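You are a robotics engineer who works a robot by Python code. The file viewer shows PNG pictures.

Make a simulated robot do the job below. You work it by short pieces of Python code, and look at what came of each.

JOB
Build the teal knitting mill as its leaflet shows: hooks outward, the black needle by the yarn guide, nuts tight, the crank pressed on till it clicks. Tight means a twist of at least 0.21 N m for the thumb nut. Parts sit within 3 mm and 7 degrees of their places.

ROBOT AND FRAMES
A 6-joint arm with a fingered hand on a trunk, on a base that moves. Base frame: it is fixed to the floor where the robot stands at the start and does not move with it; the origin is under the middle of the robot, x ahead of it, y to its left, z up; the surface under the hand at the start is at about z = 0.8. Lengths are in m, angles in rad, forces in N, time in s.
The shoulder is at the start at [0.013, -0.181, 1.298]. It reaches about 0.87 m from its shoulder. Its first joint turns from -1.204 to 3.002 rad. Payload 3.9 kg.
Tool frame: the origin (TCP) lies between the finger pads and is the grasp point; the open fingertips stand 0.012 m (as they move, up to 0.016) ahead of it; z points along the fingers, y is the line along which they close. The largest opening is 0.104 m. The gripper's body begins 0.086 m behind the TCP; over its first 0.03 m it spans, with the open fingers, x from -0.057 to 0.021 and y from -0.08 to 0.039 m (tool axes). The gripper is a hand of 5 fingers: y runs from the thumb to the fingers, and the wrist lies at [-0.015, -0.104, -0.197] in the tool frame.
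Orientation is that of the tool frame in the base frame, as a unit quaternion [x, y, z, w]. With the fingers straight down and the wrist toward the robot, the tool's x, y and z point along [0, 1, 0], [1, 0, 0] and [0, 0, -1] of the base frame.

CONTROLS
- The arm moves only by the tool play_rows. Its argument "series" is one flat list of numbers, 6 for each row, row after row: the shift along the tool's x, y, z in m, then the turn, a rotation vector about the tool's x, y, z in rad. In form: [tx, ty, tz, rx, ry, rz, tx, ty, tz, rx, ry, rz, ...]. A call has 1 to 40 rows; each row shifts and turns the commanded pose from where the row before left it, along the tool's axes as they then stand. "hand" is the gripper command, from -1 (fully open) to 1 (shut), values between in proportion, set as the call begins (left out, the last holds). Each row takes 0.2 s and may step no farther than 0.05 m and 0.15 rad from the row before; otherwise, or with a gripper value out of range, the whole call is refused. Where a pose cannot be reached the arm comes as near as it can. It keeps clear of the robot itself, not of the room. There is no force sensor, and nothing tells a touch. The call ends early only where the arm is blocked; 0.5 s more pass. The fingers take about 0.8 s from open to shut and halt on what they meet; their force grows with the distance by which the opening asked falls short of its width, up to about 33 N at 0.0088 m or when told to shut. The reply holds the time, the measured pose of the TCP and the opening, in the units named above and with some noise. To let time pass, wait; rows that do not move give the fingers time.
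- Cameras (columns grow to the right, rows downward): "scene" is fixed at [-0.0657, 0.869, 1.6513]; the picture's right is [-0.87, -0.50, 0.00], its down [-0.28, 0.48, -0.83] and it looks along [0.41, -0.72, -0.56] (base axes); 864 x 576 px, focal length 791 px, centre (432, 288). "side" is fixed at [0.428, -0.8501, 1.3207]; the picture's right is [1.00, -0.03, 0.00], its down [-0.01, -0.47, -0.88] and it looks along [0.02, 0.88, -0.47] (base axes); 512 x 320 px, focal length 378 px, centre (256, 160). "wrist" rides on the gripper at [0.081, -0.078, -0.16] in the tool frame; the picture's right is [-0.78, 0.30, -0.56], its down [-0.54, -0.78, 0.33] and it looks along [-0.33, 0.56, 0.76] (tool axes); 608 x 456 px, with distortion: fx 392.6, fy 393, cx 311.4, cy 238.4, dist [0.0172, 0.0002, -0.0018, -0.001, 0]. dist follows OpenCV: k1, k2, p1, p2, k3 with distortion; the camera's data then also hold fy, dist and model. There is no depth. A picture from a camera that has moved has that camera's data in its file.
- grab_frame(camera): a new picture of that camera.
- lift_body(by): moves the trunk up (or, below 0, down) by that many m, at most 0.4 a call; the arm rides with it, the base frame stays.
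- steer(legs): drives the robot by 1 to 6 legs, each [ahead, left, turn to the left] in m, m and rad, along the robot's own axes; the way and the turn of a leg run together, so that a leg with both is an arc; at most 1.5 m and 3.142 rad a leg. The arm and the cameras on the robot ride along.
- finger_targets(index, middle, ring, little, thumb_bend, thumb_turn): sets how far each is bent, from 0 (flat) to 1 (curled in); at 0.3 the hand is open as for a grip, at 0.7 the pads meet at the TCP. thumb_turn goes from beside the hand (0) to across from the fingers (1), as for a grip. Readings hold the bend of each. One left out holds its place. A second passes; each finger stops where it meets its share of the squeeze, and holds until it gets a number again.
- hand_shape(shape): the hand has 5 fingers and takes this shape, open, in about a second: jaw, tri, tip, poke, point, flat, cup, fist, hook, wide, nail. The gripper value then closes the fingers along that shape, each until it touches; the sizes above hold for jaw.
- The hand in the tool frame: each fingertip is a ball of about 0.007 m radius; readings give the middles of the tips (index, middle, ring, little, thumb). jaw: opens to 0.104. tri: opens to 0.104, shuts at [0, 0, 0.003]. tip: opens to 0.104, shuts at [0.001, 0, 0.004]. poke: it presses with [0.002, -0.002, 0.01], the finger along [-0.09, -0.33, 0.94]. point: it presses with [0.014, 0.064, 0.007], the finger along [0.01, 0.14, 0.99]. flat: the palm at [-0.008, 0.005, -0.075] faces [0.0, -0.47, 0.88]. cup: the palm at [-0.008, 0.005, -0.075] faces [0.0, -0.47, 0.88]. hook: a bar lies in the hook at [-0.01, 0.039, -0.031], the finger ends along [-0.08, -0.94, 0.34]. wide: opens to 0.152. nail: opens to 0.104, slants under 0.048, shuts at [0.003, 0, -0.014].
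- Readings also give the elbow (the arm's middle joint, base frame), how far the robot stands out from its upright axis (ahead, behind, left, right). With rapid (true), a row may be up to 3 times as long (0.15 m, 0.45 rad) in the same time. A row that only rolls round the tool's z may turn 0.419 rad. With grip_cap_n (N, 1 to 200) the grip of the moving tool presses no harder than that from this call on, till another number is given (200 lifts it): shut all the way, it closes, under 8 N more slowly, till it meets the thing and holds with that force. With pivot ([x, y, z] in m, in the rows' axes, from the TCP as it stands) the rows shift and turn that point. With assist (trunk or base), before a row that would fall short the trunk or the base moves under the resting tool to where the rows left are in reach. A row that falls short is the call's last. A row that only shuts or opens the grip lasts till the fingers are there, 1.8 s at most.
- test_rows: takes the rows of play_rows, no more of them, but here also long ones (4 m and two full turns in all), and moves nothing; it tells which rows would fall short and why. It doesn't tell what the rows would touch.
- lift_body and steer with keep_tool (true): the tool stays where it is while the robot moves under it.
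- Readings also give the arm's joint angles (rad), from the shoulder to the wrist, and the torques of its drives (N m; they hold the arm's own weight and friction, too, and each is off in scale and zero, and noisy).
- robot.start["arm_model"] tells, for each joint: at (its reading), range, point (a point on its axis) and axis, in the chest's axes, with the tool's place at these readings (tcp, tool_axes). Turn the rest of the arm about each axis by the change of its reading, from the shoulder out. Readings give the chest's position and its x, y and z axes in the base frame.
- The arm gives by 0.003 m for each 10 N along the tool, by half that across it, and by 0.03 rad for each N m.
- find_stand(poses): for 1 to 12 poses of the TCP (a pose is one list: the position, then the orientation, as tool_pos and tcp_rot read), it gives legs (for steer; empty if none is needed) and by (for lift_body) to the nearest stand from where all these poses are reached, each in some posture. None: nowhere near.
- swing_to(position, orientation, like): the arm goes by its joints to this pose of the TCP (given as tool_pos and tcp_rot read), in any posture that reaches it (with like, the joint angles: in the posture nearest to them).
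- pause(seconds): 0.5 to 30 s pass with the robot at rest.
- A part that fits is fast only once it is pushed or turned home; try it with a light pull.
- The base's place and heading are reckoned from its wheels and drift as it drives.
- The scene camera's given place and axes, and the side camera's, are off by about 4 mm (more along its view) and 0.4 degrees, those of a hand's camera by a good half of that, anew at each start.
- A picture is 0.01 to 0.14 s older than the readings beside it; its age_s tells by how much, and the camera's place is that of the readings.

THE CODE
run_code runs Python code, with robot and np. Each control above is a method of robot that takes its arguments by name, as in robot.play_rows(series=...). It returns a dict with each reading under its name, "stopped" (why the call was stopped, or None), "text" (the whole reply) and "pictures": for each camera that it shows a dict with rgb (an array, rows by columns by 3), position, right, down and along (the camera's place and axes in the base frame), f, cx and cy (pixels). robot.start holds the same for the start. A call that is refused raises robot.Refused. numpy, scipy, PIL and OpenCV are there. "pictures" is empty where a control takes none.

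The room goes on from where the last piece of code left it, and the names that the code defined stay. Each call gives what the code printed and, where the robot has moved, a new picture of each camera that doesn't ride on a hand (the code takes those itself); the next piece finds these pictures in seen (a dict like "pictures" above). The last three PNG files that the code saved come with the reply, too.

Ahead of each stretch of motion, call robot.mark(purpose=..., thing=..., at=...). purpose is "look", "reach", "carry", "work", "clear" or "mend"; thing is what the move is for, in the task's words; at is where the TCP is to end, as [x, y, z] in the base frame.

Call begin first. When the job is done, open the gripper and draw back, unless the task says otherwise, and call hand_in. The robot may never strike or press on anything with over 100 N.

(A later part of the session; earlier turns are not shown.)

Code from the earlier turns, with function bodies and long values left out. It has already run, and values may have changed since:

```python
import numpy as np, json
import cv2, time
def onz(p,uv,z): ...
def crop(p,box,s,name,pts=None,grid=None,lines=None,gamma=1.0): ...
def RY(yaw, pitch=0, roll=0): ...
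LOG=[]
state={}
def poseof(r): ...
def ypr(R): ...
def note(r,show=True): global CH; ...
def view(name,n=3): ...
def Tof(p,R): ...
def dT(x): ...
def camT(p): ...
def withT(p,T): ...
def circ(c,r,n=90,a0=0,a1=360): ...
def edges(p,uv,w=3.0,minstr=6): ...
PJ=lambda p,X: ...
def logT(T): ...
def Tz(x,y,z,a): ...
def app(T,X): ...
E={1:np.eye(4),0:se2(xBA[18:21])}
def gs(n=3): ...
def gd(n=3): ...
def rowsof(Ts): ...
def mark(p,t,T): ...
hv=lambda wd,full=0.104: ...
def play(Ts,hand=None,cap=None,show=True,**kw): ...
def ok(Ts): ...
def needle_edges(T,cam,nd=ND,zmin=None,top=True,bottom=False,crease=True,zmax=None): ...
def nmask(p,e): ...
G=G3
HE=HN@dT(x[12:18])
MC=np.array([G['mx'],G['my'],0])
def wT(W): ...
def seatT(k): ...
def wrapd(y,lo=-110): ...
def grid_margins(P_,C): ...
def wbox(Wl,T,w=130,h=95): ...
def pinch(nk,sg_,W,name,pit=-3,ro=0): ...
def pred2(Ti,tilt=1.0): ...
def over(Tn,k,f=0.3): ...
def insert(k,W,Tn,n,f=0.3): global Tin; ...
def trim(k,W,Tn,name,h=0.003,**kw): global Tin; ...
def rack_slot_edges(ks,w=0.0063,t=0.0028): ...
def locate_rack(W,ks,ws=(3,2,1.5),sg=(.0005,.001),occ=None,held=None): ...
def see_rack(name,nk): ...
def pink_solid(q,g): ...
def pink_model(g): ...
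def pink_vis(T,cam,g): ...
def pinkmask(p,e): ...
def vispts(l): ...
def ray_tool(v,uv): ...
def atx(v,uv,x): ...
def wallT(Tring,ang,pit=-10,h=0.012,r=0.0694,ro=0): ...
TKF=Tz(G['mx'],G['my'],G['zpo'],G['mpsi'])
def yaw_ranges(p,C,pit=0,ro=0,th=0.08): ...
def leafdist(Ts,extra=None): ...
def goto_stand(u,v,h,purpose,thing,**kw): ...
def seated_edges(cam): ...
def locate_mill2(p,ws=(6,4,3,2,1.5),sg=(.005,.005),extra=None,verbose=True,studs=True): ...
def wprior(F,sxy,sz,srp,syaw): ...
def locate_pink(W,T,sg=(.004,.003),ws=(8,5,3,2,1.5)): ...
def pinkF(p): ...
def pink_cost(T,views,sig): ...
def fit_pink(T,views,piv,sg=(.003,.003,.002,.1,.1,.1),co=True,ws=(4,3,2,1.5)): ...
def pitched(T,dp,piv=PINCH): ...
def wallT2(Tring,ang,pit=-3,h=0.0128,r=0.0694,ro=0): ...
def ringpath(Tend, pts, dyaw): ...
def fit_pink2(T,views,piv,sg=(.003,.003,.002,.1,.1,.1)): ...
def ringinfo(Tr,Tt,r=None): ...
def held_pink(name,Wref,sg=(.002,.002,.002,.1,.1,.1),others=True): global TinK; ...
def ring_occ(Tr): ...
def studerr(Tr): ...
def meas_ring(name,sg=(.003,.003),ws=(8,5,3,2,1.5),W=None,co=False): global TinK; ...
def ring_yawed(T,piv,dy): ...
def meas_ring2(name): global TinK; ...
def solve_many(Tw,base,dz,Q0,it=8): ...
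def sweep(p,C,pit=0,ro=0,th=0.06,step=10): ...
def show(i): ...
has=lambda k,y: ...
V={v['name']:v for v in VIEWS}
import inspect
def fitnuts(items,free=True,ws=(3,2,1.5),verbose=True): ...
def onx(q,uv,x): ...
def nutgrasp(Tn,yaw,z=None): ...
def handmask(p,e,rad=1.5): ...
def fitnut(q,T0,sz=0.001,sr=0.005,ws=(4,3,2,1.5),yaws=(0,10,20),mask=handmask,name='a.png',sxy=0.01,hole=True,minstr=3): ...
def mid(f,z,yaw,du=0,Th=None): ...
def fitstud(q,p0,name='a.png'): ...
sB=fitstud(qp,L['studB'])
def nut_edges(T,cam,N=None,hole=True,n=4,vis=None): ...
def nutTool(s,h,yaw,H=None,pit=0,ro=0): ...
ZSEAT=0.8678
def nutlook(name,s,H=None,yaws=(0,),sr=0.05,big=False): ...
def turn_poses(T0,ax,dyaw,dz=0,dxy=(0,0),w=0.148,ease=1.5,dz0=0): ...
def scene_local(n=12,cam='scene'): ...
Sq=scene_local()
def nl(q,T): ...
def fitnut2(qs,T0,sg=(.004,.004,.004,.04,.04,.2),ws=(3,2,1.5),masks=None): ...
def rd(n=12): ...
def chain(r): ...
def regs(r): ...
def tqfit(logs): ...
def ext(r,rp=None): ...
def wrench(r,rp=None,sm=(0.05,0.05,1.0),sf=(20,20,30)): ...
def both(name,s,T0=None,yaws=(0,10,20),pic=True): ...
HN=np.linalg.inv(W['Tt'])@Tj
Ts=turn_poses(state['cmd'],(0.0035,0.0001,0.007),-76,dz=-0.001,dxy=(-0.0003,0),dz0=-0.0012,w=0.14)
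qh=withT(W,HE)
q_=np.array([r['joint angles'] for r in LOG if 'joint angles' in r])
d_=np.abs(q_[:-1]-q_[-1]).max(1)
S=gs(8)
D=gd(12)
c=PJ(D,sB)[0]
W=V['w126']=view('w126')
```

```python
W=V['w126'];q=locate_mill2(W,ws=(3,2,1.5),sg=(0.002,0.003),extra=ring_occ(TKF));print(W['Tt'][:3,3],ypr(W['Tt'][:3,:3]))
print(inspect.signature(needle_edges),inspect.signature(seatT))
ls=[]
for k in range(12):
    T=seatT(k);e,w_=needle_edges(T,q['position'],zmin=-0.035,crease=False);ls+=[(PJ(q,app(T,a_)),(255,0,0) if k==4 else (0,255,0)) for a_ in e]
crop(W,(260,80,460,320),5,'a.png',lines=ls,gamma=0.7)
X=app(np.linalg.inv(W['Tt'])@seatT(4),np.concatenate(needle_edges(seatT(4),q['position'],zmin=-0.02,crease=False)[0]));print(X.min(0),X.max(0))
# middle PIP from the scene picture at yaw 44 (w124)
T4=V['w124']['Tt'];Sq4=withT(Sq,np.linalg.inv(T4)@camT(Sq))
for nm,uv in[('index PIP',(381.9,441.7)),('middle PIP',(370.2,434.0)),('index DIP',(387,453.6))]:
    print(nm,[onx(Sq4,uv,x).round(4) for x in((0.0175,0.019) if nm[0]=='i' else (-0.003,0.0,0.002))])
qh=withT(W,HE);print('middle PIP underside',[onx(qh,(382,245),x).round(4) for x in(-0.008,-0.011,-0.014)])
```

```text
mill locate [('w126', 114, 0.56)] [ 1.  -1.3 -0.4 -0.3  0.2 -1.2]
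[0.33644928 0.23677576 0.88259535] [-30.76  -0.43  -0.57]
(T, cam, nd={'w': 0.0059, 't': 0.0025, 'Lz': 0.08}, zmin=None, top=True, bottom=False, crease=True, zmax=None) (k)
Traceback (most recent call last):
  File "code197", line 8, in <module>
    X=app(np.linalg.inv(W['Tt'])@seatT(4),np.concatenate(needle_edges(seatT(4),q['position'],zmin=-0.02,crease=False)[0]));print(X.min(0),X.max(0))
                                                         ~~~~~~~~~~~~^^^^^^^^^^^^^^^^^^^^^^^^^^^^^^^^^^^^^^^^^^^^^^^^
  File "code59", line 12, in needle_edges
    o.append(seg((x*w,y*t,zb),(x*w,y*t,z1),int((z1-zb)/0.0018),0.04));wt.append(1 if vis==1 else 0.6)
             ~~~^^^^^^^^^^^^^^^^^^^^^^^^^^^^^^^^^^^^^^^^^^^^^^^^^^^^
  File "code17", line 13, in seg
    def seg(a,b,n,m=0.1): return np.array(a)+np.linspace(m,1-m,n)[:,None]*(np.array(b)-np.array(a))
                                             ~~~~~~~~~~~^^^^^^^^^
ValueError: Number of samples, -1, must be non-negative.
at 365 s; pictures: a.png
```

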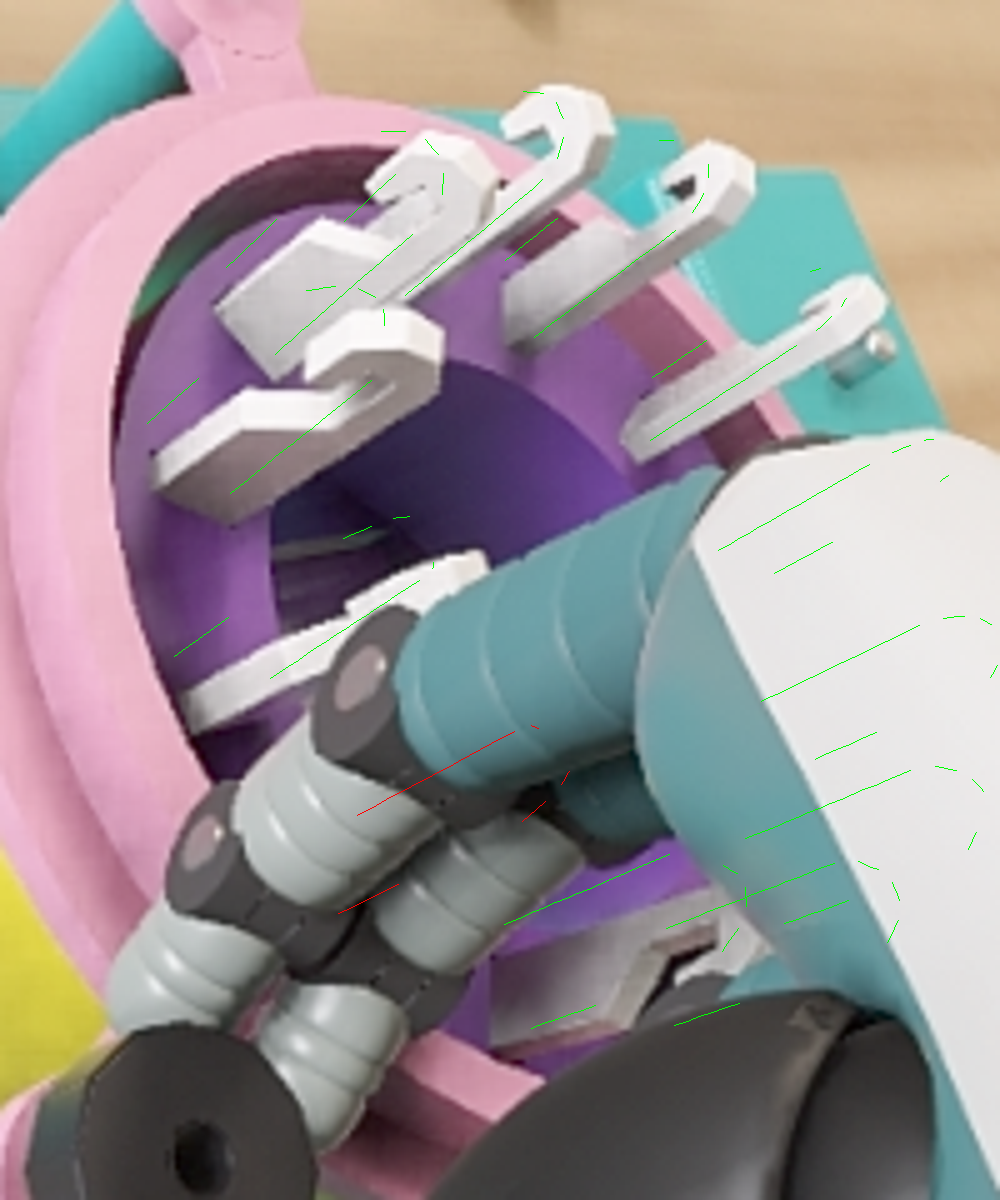

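```python
def rotC(a): 
    R=Tz(0,0,0,a)[:3,:3];return Tof(MC-R@MC,R)
def needle_pts(cam,a=0,ks=range(12),zmin=-0.03):
    es=[];wt=[]
    for k in ks:
        T=rotC(a)@seatT(k);e,w_=needle_edges(T,cam,zmin=zmin,crease=False);es+=[app(T,a_) for a_ in e];wt.append(w_)
    return es,np.concatenate(wt)
def whitemask(p,e):
    a=p['rgb'].astype(float);m=((a.min(2)>110)&(a.max(2)-a.min(2)<45)).astype(np.uint8);m=cv2.dilate(m,np.ones((3,3),np.uint8))
    ij=np.clip(np.round(e).astype(int),0,[m.shape[1]-1,m.shape[0]-1]);return (m[ij[:,1],ij[:,0]]>0)&nmask(p,e)
def cylrot(q,rng=np.arange(-15,15.1,1.0),ks=range(12)):
    cam=np.array(q['position']);sc=[]
    for a in rng:
        es,wt=needle_pts(cam,np.radians(a),ks);uv=[PJ(q,e) for e in es];m=[edges(q,u,2,6) for u in uv if len(u)>1];e,n,k=[np.concatenate([b[i] for b in m]) for i in range(3)]
        U=np.concatenate([u for u in uv if len(u)>1]);k=k&whitemask(q,e);r=((U-e)*n).sum(1)[k];sc.append(np.exp(-(r/0.7)**2).sum())
    sc=np.array(sc);return rng[sc.argmax()],sc.round()
W=V['w126'];qp=locate_pink(W,TKF,sg=(.0015,.003),ws=(4,3,2,1.5))
a,sc=cylrot(qp);print('now',a,sc)
crop(W,(260,80,460,320),5,'a.png',lines=[PJ(qp,e) for e in needle_pts(qp['position'],np.radians(a))[0]],gamma=0.7)
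q0=withT(V['w120'],wT(V['w120']));print('w120',cylrot(q0))
q0=withT(V['w118'],wT(V['w118']));print('w118',cylrot(q0))
Sq=scene_local();print('scene',cylrot(Sq))
c=PJ(Sq,MC+[0,0,0.06])[0];crop(Sq,(c[0]-120,c[1]-85,c[0]+120,c[1]+115),5,'b.png',gamma=0.8)
```

```text
pink locate [('w126', 211, 0.12)] [ 1.3 -1.1  0.2 -0.3  0.   1. ]
now -5.0 [20. 14. 14. 13. 18. 23. 23. 15. 21. 21. 40. 34. 39. 18. 14. 17. 18. 22.
 30. 21. 24. 30. 22. 21. 19. 17. 12. 11. 17. 20. 17.]
w120 (np.float64(-1.0), array([ 2.,  3.,  2.,  0.,  0.,  0.,  0.,  2.,  1.,  1.,  1.,  1.,  1.,
        4., 16.,  2.,  4., 11., 15.,  9.,  9.,  1.,  1.,  4.,  5., 13.,
       11., 11.,  9.,  3.,  3.]))
w118 (np.float64(3.0), array([ 1.,  0.,  0.,  1.,  3.,  4.,  5.,  4.,  3.,  2.,  4.,  4.,  5.,
        6., 15.,  3.,  5., 13., 16., 12., 12.,  6.,  1.,  7.,  7.,  6.,
        6., 14.,  8.,  1.,  1.]))
   scene [('scene', 255, 0.21)] [-0.4  0.   0.8  0.1]
scene (np.float64(-4.0), array([50., 46., 47., 47., 49., 47., 37., 46., 56., 62., 79., 88., 88.,
       59., 39., 38., 36., 40., 46., 38., 39., 37., 38., 37., 38., 36.,
       31., 31., 39., 47., 50.]))
at 365 s; pictures: a.png, b.png
```

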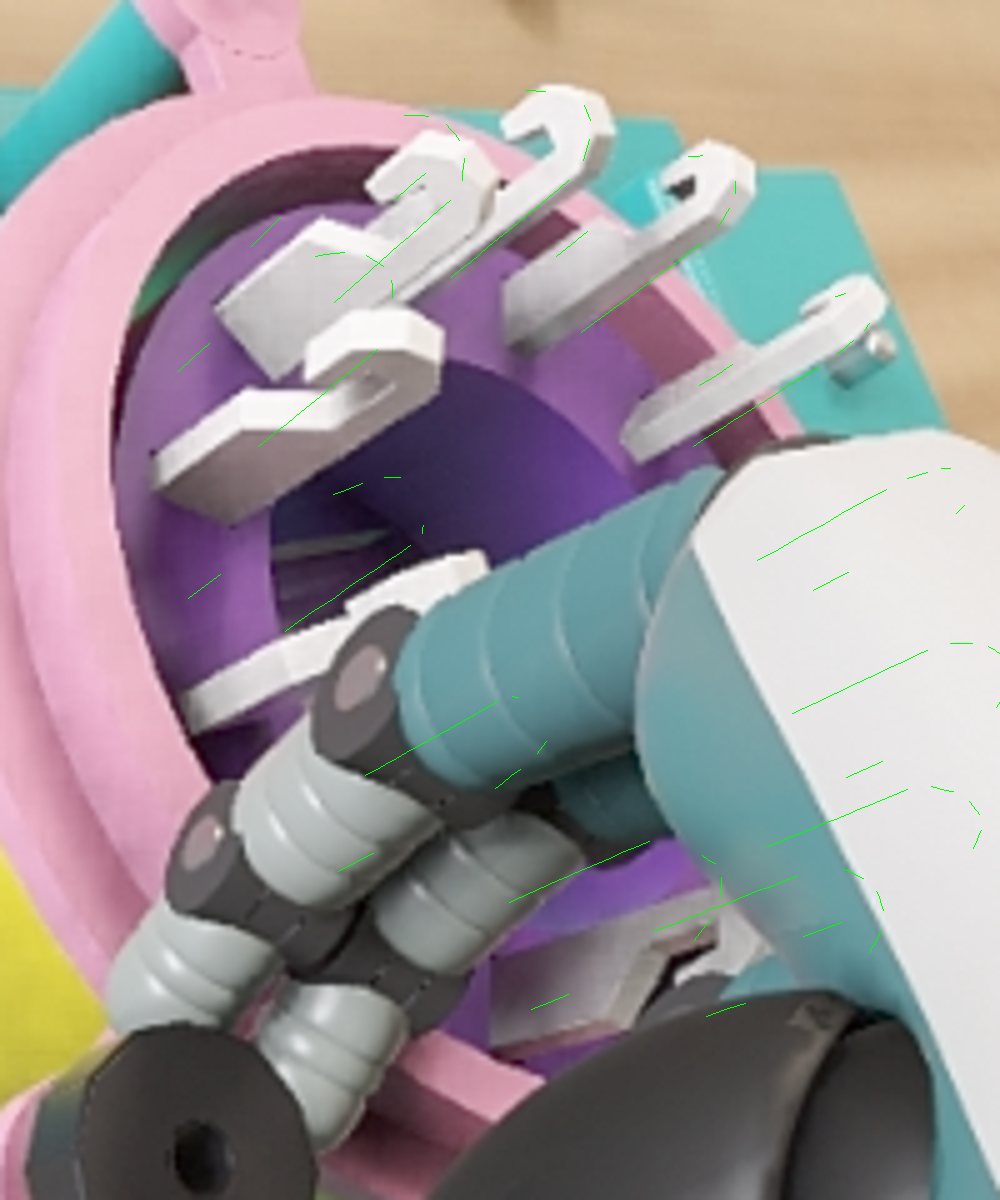

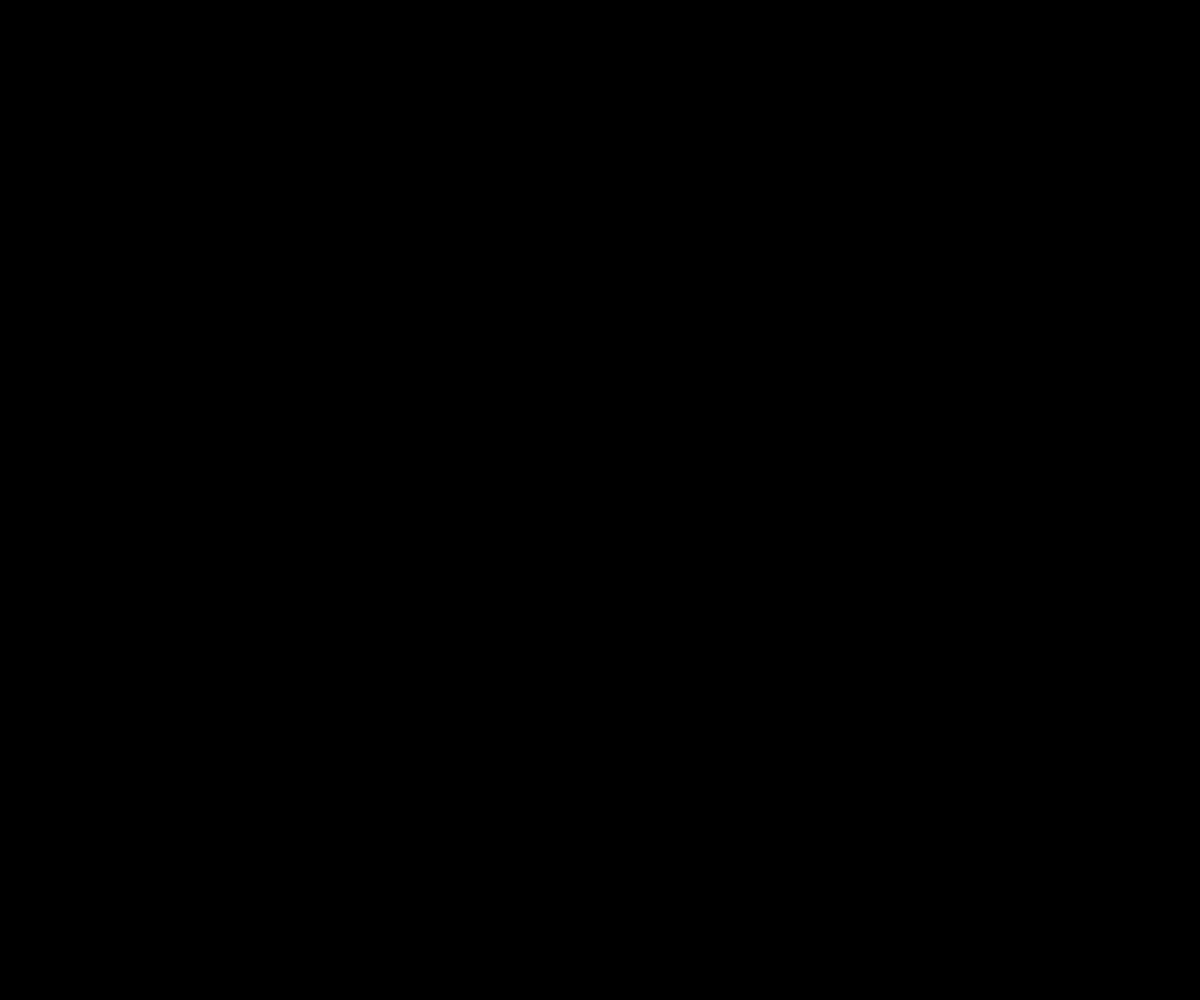

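```python
print(MC)
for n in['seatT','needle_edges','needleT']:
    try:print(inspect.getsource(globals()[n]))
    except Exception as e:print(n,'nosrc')
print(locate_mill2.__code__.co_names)
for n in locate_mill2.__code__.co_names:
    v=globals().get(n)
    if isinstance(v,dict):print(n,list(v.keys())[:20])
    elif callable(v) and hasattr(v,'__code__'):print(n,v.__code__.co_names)
print(seatT(4).round(4))
```

```text
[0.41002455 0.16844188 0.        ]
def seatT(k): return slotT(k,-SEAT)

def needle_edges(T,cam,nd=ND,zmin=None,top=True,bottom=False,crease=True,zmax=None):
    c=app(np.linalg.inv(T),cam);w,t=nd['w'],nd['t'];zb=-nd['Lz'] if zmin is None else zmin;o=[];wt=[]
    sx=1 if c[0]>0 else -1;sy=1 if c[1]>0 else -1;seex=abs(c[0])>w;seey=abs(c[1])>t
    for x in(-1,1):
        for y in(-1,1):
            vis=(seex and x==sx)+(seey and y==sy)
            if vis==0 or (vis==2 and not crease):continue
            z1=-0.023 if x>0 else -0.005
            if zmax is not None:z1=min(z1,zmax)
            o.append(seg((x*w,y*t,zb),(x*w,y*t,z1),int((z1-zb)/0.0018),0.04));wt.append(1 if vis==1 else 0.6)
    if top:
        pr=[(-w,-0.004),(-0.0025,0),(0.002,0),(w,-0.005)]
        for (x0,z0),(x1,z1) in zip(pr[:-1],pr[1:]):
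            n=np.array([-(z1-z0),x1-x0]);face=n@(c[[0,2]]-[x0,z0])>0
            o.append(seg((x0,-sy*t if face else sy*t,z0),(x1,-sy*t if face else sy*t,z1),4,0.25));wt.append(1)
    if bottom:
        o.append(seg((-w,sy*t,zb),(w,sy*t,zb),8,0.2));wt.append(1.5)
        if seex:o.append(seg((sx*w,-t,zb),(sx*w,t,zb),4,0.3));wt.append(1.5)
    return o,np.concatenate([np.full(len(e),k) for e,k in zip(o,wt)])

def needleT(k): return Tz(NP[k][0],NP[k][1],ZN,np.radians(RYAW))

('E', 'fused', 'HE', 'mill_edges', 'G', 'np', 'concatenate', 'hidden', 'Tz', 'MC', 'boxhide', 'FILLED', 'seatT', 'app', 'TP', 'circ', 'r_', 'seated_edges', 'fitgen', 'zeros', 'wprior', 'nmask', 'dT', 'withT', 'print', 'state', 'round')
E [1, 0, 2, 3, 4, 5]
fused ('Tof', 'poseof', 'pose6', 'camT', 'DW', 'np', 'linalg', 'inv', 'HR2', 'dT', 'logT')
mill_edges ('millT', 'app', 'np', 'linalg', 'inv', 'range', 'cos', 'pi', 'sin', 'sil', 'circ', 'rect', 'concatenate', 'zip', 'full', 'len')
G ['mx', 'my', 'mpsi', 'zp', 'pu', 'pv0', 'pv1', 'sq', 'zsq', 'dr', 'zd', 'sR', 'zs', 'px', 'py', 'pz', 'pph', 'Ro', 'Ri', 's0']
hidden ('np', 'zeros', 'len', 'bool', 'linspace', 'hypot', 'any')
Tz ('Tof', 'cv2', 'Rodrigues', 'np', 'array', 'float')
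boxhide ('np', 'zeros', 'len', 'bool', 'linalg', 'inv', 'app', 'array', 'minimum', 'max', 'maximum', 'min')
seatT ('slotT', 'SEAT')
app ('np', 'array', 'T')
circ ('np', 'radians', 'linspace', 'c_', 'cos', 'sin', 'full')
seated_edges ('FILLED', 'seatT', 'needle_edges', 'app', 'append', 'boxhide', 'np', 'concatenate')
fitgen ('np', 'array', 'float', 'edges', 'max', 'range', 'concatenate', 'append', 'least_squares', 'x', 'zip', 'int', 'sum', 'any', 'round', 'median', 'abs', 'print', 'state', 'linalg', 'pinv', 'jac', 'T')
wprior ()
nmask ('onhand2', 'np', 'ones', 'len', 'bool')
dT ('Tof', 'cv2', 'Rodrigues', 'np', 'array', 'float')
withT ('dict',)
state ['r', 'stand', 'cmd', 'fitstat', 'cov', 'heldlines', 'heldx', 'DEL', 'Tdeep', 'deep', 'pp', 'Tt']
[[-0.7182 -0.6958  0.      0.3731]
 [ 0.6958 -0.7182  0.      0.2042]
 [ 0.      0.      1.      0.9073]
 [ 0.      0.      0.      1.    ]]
at 365 s; pictures: none, as the robot has not moved
```

```python
tops={2:(392,325),1:(458,146),0:(574,100),11:(729,155),10:(864,290),3:(452,566)}
for k,uv in tops.items():
    u=np.array(uv)/5+(260,80)-0.4;p=onz(qp,[u],0.9073)[0];m=seatT(k)[:3,3];d=np.linalg.inv(seatT(k))[:3,:3]@(p-m)
    print(k,'world mm',((p-m)*1000).round(1),'radial,tang',(d*1000).round(1))
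print(G)
ls=[PJ(qp,circ((MC[0],MC[1],z),r,120)) for z,r in((G['pz'],G['Ro']),(G['pz'],G['Ri']))]
crop(W,(220,80,460,320),5,'a.png',lines=ls,pts=PJ(qp,np.array([seatT(k)[:3,3] for k in range(12)])),gamma=0.7)
c=PJ(Sq,MC+[0,0,0.86])[0];crop(Sq,(c[0]-120,c[1]-85,c[0]+120,c[1]+115),5,'b.png',gamma=0.8,pts=PJ(Sq,np.array([seatT(k)[:3,3] for k in range(12)])))
Dq=scene_local(16,'side');c=PJ(Dq,MC+[0,0,0.88])[0];crop(Dq,(c[0]-50,c[1]-35,c[0]+50,c[1]+35),12,'c.png',pts=PJ(Dq,np.array([seatT(k)[:3,3] for k in range(12)])))
```

```text
2 world mm [-1.1 -3.2 -0. ] radial,tang [-3.3  0.3 -0. ]
1 world mm [ 2.8 -5.8 -0. ] radial,tang [-2.2 -6.  -0. ]
0 world mm [ 2.6 -5.  -0. ] radial,tang [ 1.1 -5.5 -0. ]
11 world mm [ 2.8 -7.  -0. ] radial,tang [ 4.4 -6.1 -0. ]
10 world mm [ 0.9 -6.3 -0. ] radial,tang [ 5.  -3.9 -0. ]
3 world mm [-2.2 -4.8 -0. ] radial,tang [-4.   3.4 -0. ]
{'mx': np.float64(0.41002454821930895), 'my': np.float64(0.16844188415361563), 'mpsi': np.float64(0.2761857769130055), 'zp': np.float64(0.8148798005562119), 'pu': np.float64(0.118973453205143), 'pv0': np.float64(-0.1777554420366553), 'pv1': np.float64(0.11877688917989702), 'sq': np.float64(0.027415541249741566), 'zsq': np.float64(0.8283143062744822), 'dr': np.float64(0.06356411498004577), 'zd': np.float64(0.8208542316266508), 'sR': np.float64(0.10010400837292976), 'zs': np.float64(0.87856497609901), 'px': np.float64(0.5896891305787842), 'py': np.float64(-0.07847913921539096), 'pz': np.float64(0.8470397991573868), 'pph': np.float64(0.3626559750886457), 'Ro': np.float64(0.06291269788699133), 'Ri': np.float64(0.040403069912955565), 's0': np.float64(0.04571721733592905), 's1': np.float64(0.0582640353731276), 'sw': np.float64(0.0027587452461285385), 'yx': np.float64(0.6524780463858506), 'yy': np.float64(-0.23744355416205967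), 'yRo': np.float64(0.07818709674246503), 'yRi': np.float64(0.06571240458145682), 'rp': np.float64(0.009303389803976934), 'zpo': np.float64(0.8618113351651826), 'rs': np.float64(0.0029430295512353393), 'bu': np.float64(-0.10286462966134517), 'hb': np.float64(0.0118179843340367), 'zb': np.float64(0.8430410883327267), 'hh': np.float64(0.0054749611087311694), 'hv': np.float64(0.005520216915609417), 'qx': np.float64(0.41048522591709535), 'qy': np.float64(0.16797854102393864), 'qz': np.float64(0.8673427432374761), 'qph': np.float64(1.8484442989316787), 'nx': np.float64(0.4288189435541217), 'ny': np.float64(-0.0784465883867168), 'nph': np.float64(0.2183710751399524), 'nz': np.float64(0.8855737275200416), 'nsp': np.float64(0.034071926731022495), 'nrow': np.float64(0.04815246329134476), 'nw': np.float64(0.005864016392139165), 'nt': np.float64(0.0023367640426907766)}
   side [('side', 238, 0.15)] [ 0.3 -0.6  2.3 -2.6]
at 365 s; pictures: a.png, b.png, c.png
```

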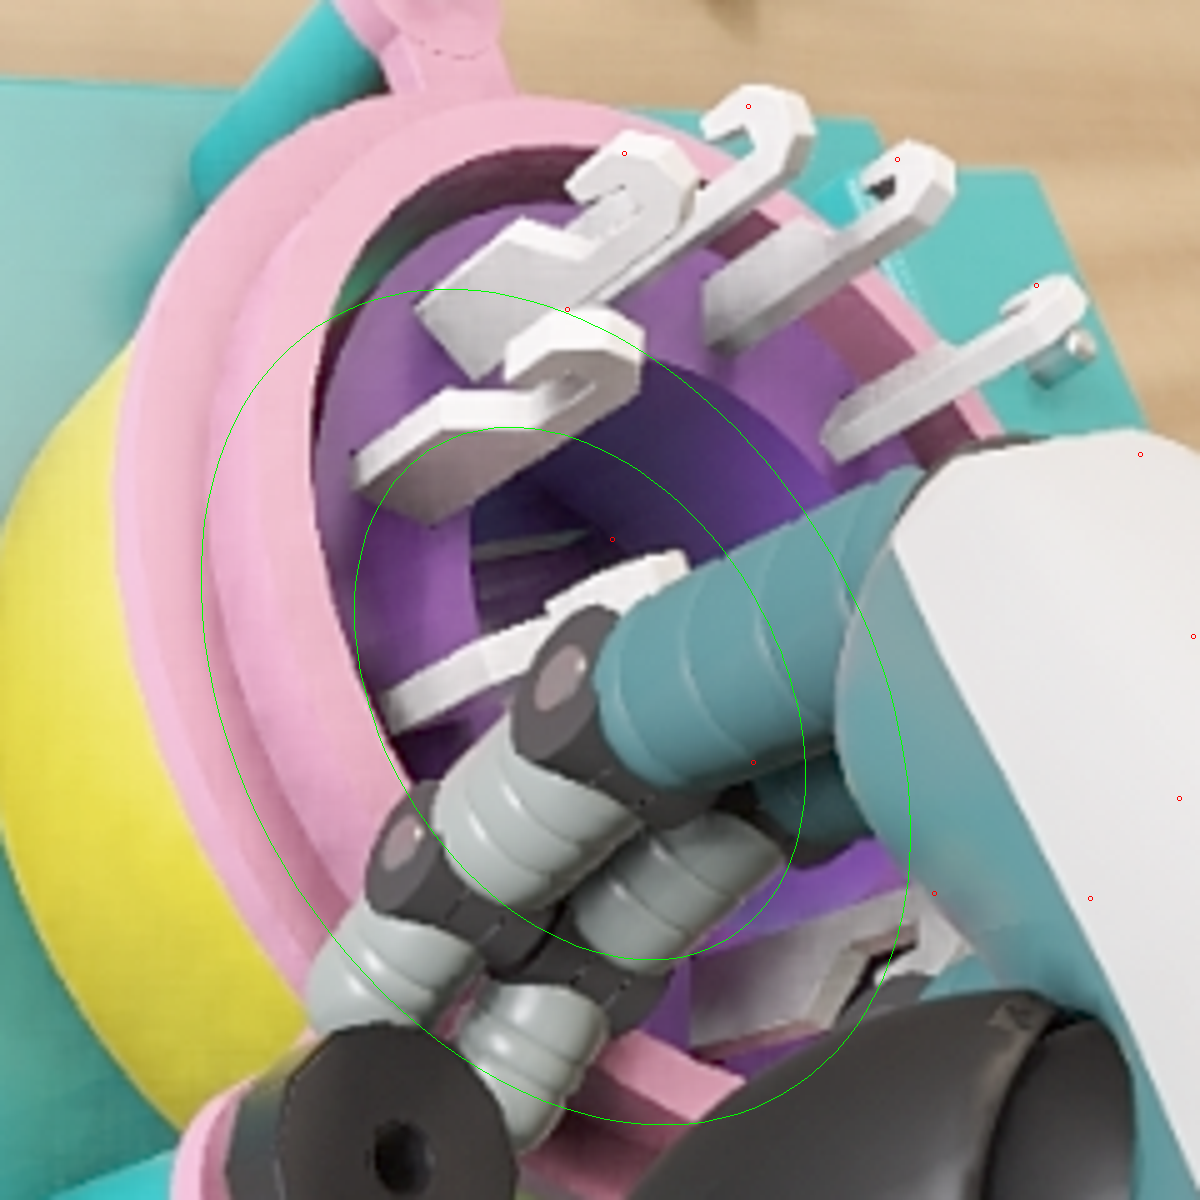

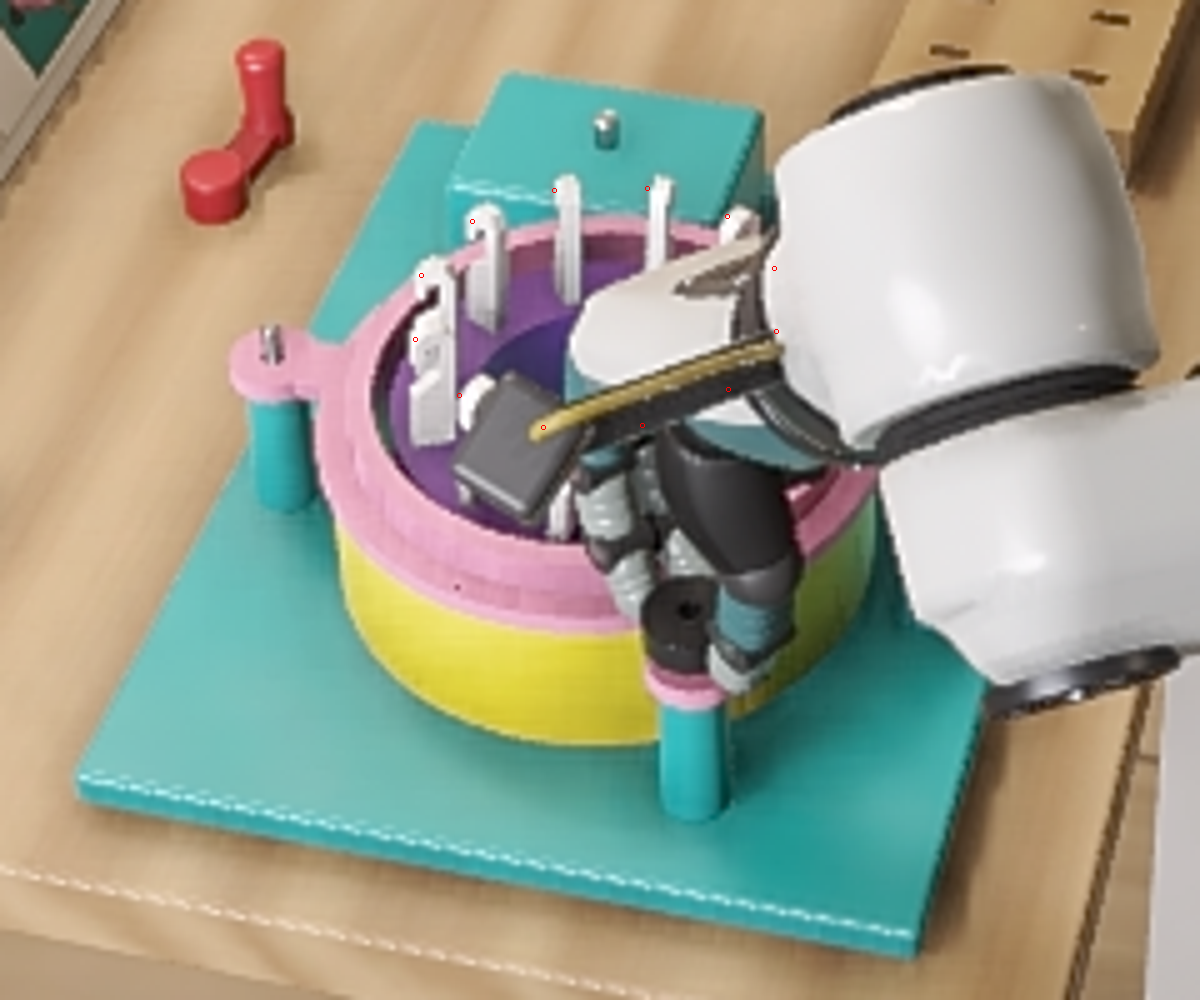

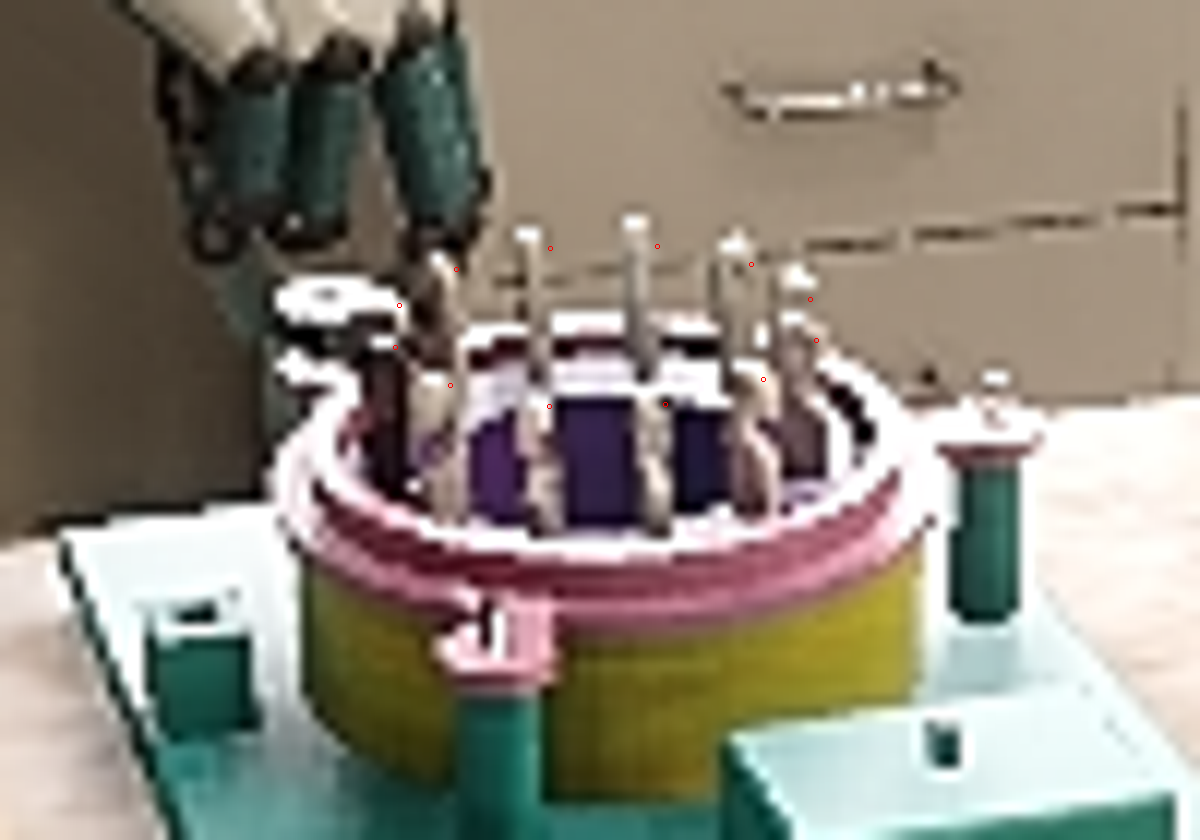

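```python
Ts=turn_poses(state['cmd'],(0.003,0.0001,0.007),+54,dz=0.0007,w=0.12);bad=ok(Ts);print(len(Ts),bad)
mark('mend','thumb nut',Ts[-1]);play(Ts+[Ts[-1]])
W,Tn,Tj=both('w127',sB,yaws=(0,10,20))
print('nut turn in hand',np.degrees(np.arctan2(*(np.linalg.inv(W['Tt'])@Tn)[[1,0],0]))%30)
Sq=scene_local();tp_=np.array([seatT(k)[:3,3] for k in range(12)])
c=PJ(Sq,MC+[0,0,0.86])[0];crop(Sq,(c[0]-90,c[1]-75,c[0]+90,c[1]+85),6,'b.png',gamma=0.8,pts=PJ(Sq,tp_))
Dq=scene_local(16,'side');c=PJ(Dq,MC+[0,0,0.88])[0];crop(Dq,(c[0]-50,c[1]-35,c[0]+50,c[1]+35),12,'c.png',pts=PJ(Dq,tp_))
```

```text
10 None
t 367.1 stop None p [0.3386 0.237  0.882 ] ypr [21.92 -0.06 -0.09] w 0.0191 q [0.407, -0.031, 0.0, 1.471, -0.311, -1.279, 0.447]
  err(tool axes) mm [-2.3  0.  -2.4] deg [-0.1  -0.06  0.19]
  pink locate [('w127', 60, 0.1)] [ 2.1 -0.1  0.3 -0.1  0.3  2.5]
  nut fit 23.0 ('w127', 43, 0.12) sd [ 0.2   0.48  0.59 33.57 24.63 36.45]
   scene [('scene', 260, 0.21)] [-0.8  0.   2.   2.2]
  fit [('w127', 41, 0.17), ('scene', 45, 0.28)]
  sd [ 0.17  0.32  0.43 27.77 21.85 34.86]
  wrist only [ 0.5 -0.2  7.3] joint [ 0.2 -0.1  7.9] tilt [0.7 0.6] in tool [0.0036 0.0008 0.0066] [0.0038 0.0005 0.006 ]
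  tool [0.3389 0.235  0.8817] [21.65 -0.14 -0.06] tips [[0.0086, 0.0171, 0.0043], [-0.0091, 0.012, 0.0015], [0.0008, -0.0189, 0.0021]]
  F [ 3.1 -2.1  3.1] Mz -0.09
nut turn in hand 16.905136774404237
   scene [('scene', 259, 0.21)] [-0.8  0.   1.9  2. ]
   side [('side', 235, 0.14)] [ 0.3 -0.6  2.7 -3.8]
at 367 s; pictures: scene, side, a.png, b.png, c.png
```

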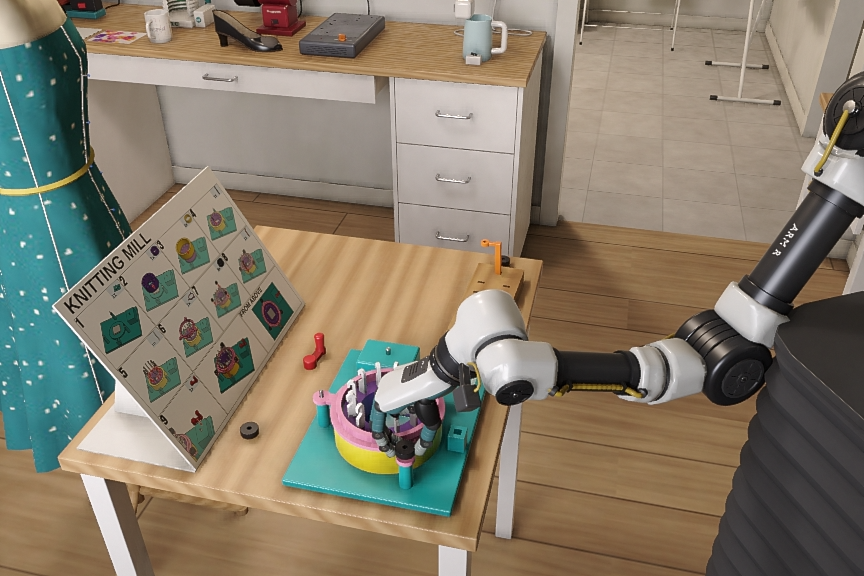

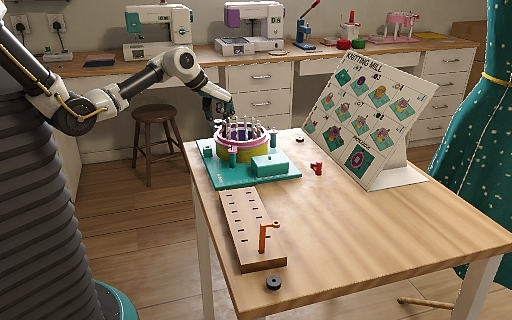

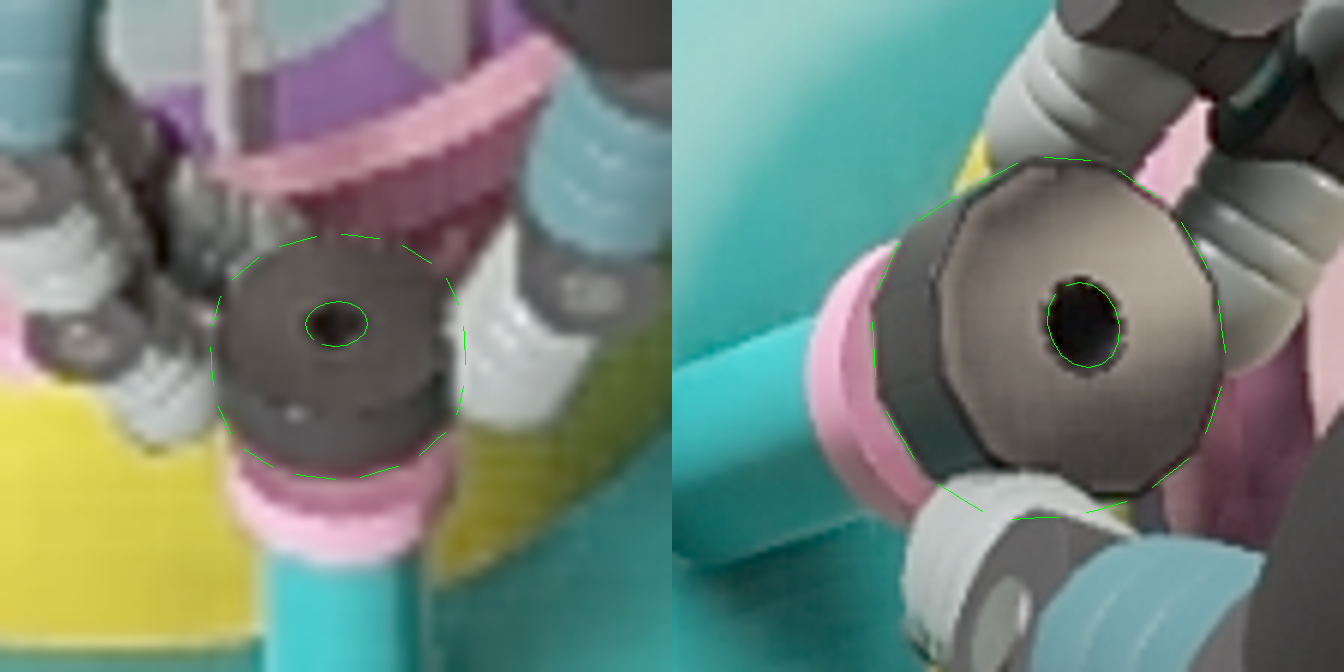

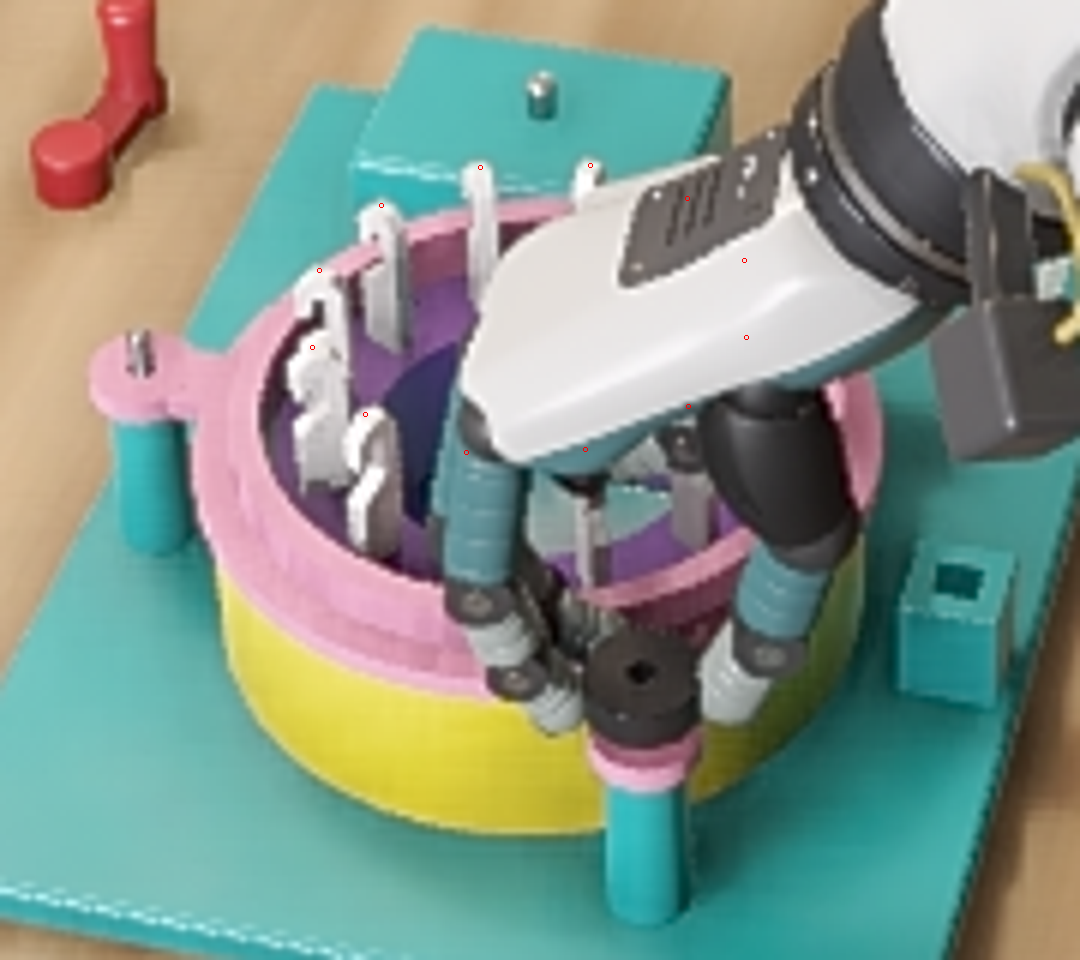

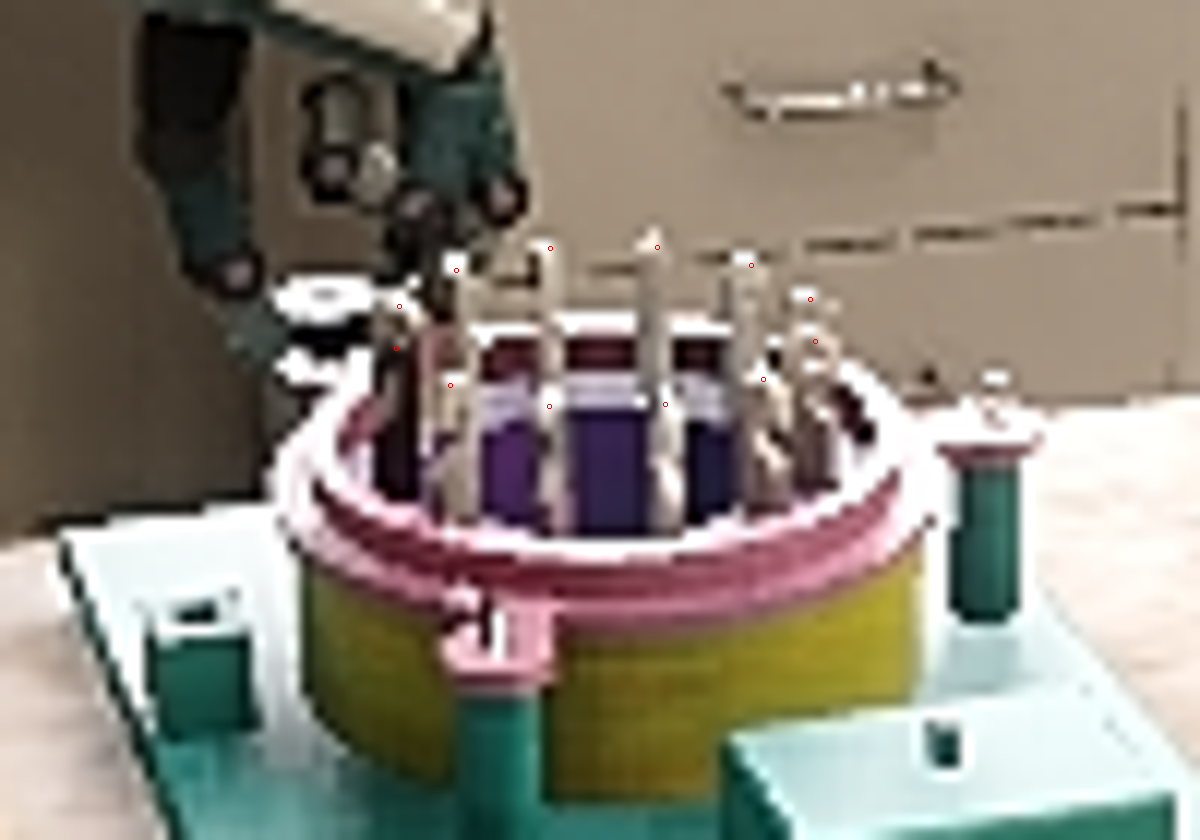

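```python
E[5]=Tz(-0.0004,0.0008,0,0)@E[5]
def prof(A,w=0.3):
    """roll steps adding up to A (rad): gentle first and last step"""
    a=abs(A);n=max(2,int(np.ceil(a/w+1.0)))
    while True:
        sh=np.minimum(np.minimum(np.arange(n)+0.4,n-1-np.arange(n)+0.5),1.6);st=sh/sh.sum()*a
        if st.max()<=w*1.001 and st[0]<=0.148:return np.sign(A)*st
        n+=1
def roll_to(T1,hand=None,cap=None,w=0.3,lead=0,rest=0,show=False):
    """first row makes the small shift to T1's place, the rest only roll"""
    T0=state['cmd'];A=-np.radians(wrapd(ypr(T1[:3,:3])[0]-ypr(T0[:3,:3])[0]));st=prof(A,w)
    Ta=T1@Tz(0,0,0,-st[1:].sum());x=logT(np.linalg.inv(T0)@Ta)
    if np.linalg.norm(x[3:])>0.15:raise Exception('first row')
    if lead:
        Tl=[T0@dT(x*f) for f in np.linspace(0,0.12,lead+1)[1:]]
    else:Tl=[]
    rows=np.r_[rowsof(Tl+[Ta]),[[0,0,0,0,0,a] for a in st[1:]]+[[0]*6]*rest]
    t=robot.test_rows(series=[float(v) for v in rows.ravel()])
    if t.get('would fall short'):raise Exception(t['would fall short'])
    a=dict(series=[float(v) for v in rows.ravel()])
    if hand is not None:a['hand']=float(hand)
    if cap is not None:a['grip_cap_n']=cap
    r=note(robot.play_rows(**a),show);state['cmd']=T1.copy()
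    if r['stopped']:print(r['text']);state['cmd']=Tof(*poseof(r));raise Exception('stopped')
    return r
def onaxis(s,yaw,z):
    return np.linalg.inv(E[state['stand']])@Tof([s[0],s[1],z],RY(yaw))
def nutmeas(name,s,h0,pic=None):
    """nut on the stud: only height and turn are free"""
    W=V[name]=view(name,2);import io,contextlib
    with contextlib.redirect_stdout(io.StringIO()):
        qp=locate_pink(W,TKF,sg=(.0015,.003),ws=(4,3,2,1.5))
        T=fitnut(qp,Tof([s[0],s[1],ZSEAT+h0],np.eye(3)),sz=0.003,sxy=0.0002,sr=0.01,yaws=(0,10,20),name=pic,ws=(3,2,1.5))
    e=logT(np.linalg.inv(state['cmd'])@Tof(*poseof(state['r'])));x=wrench(LOG[-1])[0];Hh=np.linalg.inv(W['Tt'])@T
    print(name,'t',state['r']['time'],'h %.2f'%((T[2,3]-ZSEAT)*1000),'turn %.1f'%(np.degrees(np.arctan2(T[1,0],T[0,0]))%30),'in tool',(Hh[:3,3]*1000).round(1),'yaw',ypr(W['Tt'][:3,:3])[0],'F',x[:3].round(1),'Mz',x[5].round(2),'lag',np.degrees(e[5]).round(2),(np.array(state['r']['fingertips'])[[0,1,4]]*1000).round(1).tolist())
    return T
Sq4=withT(Sq,np.linalg.inv(V['w124']['Tt'])@camT(Sq))
for nm,uv in[('index PIP',(381.9,441.7)),('middle PIP',(370.2,434.0))]:
    print(nm,[onx(Sq4,uv,x).round(4) for x in((0.0175,0.019) if nm[0]=='i' else (-0.003,0.0,0.002))])
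zg=ZSEAT+0.0073+0.0049+0.0037+0.0005
T1=onaxis(sB,100,zg);mark('work','thumb nut',T1)
roll_to(T1,hand=hv(0.033),lead=1);Tq=nutmeas('w128',sB,0.0073,'a.png')
crop(V['w128'],(130,200,430,456),4,'b.png',gamma=0.75)
```

```text
index PIP [array([ 0.0175,  0.032 , -0.0347]), array([ 0.019 ,  0.0323, -0.0362])]
middle PIP [array([-0.003 ,  0.0433, -0.0315]), array([ 0.    ,  0.0437, -0.0345]), array([ 0.002 ,  0.044 , -0.0365])]
w128 t 369.0 h 7.94 turn 6.6 in tool [-0.8 -0.1  8.1] yaw 100.27 F [ 0.2 -0.1  0.9] Mz -0.05 lag -0.39 [[8.9, 24.7, 3.7], [-8.3, 23.5, 4.3], [-0.5, -23.8, 3.1]]
at 369 s; pictures: scene, side, a.png, b.png
```

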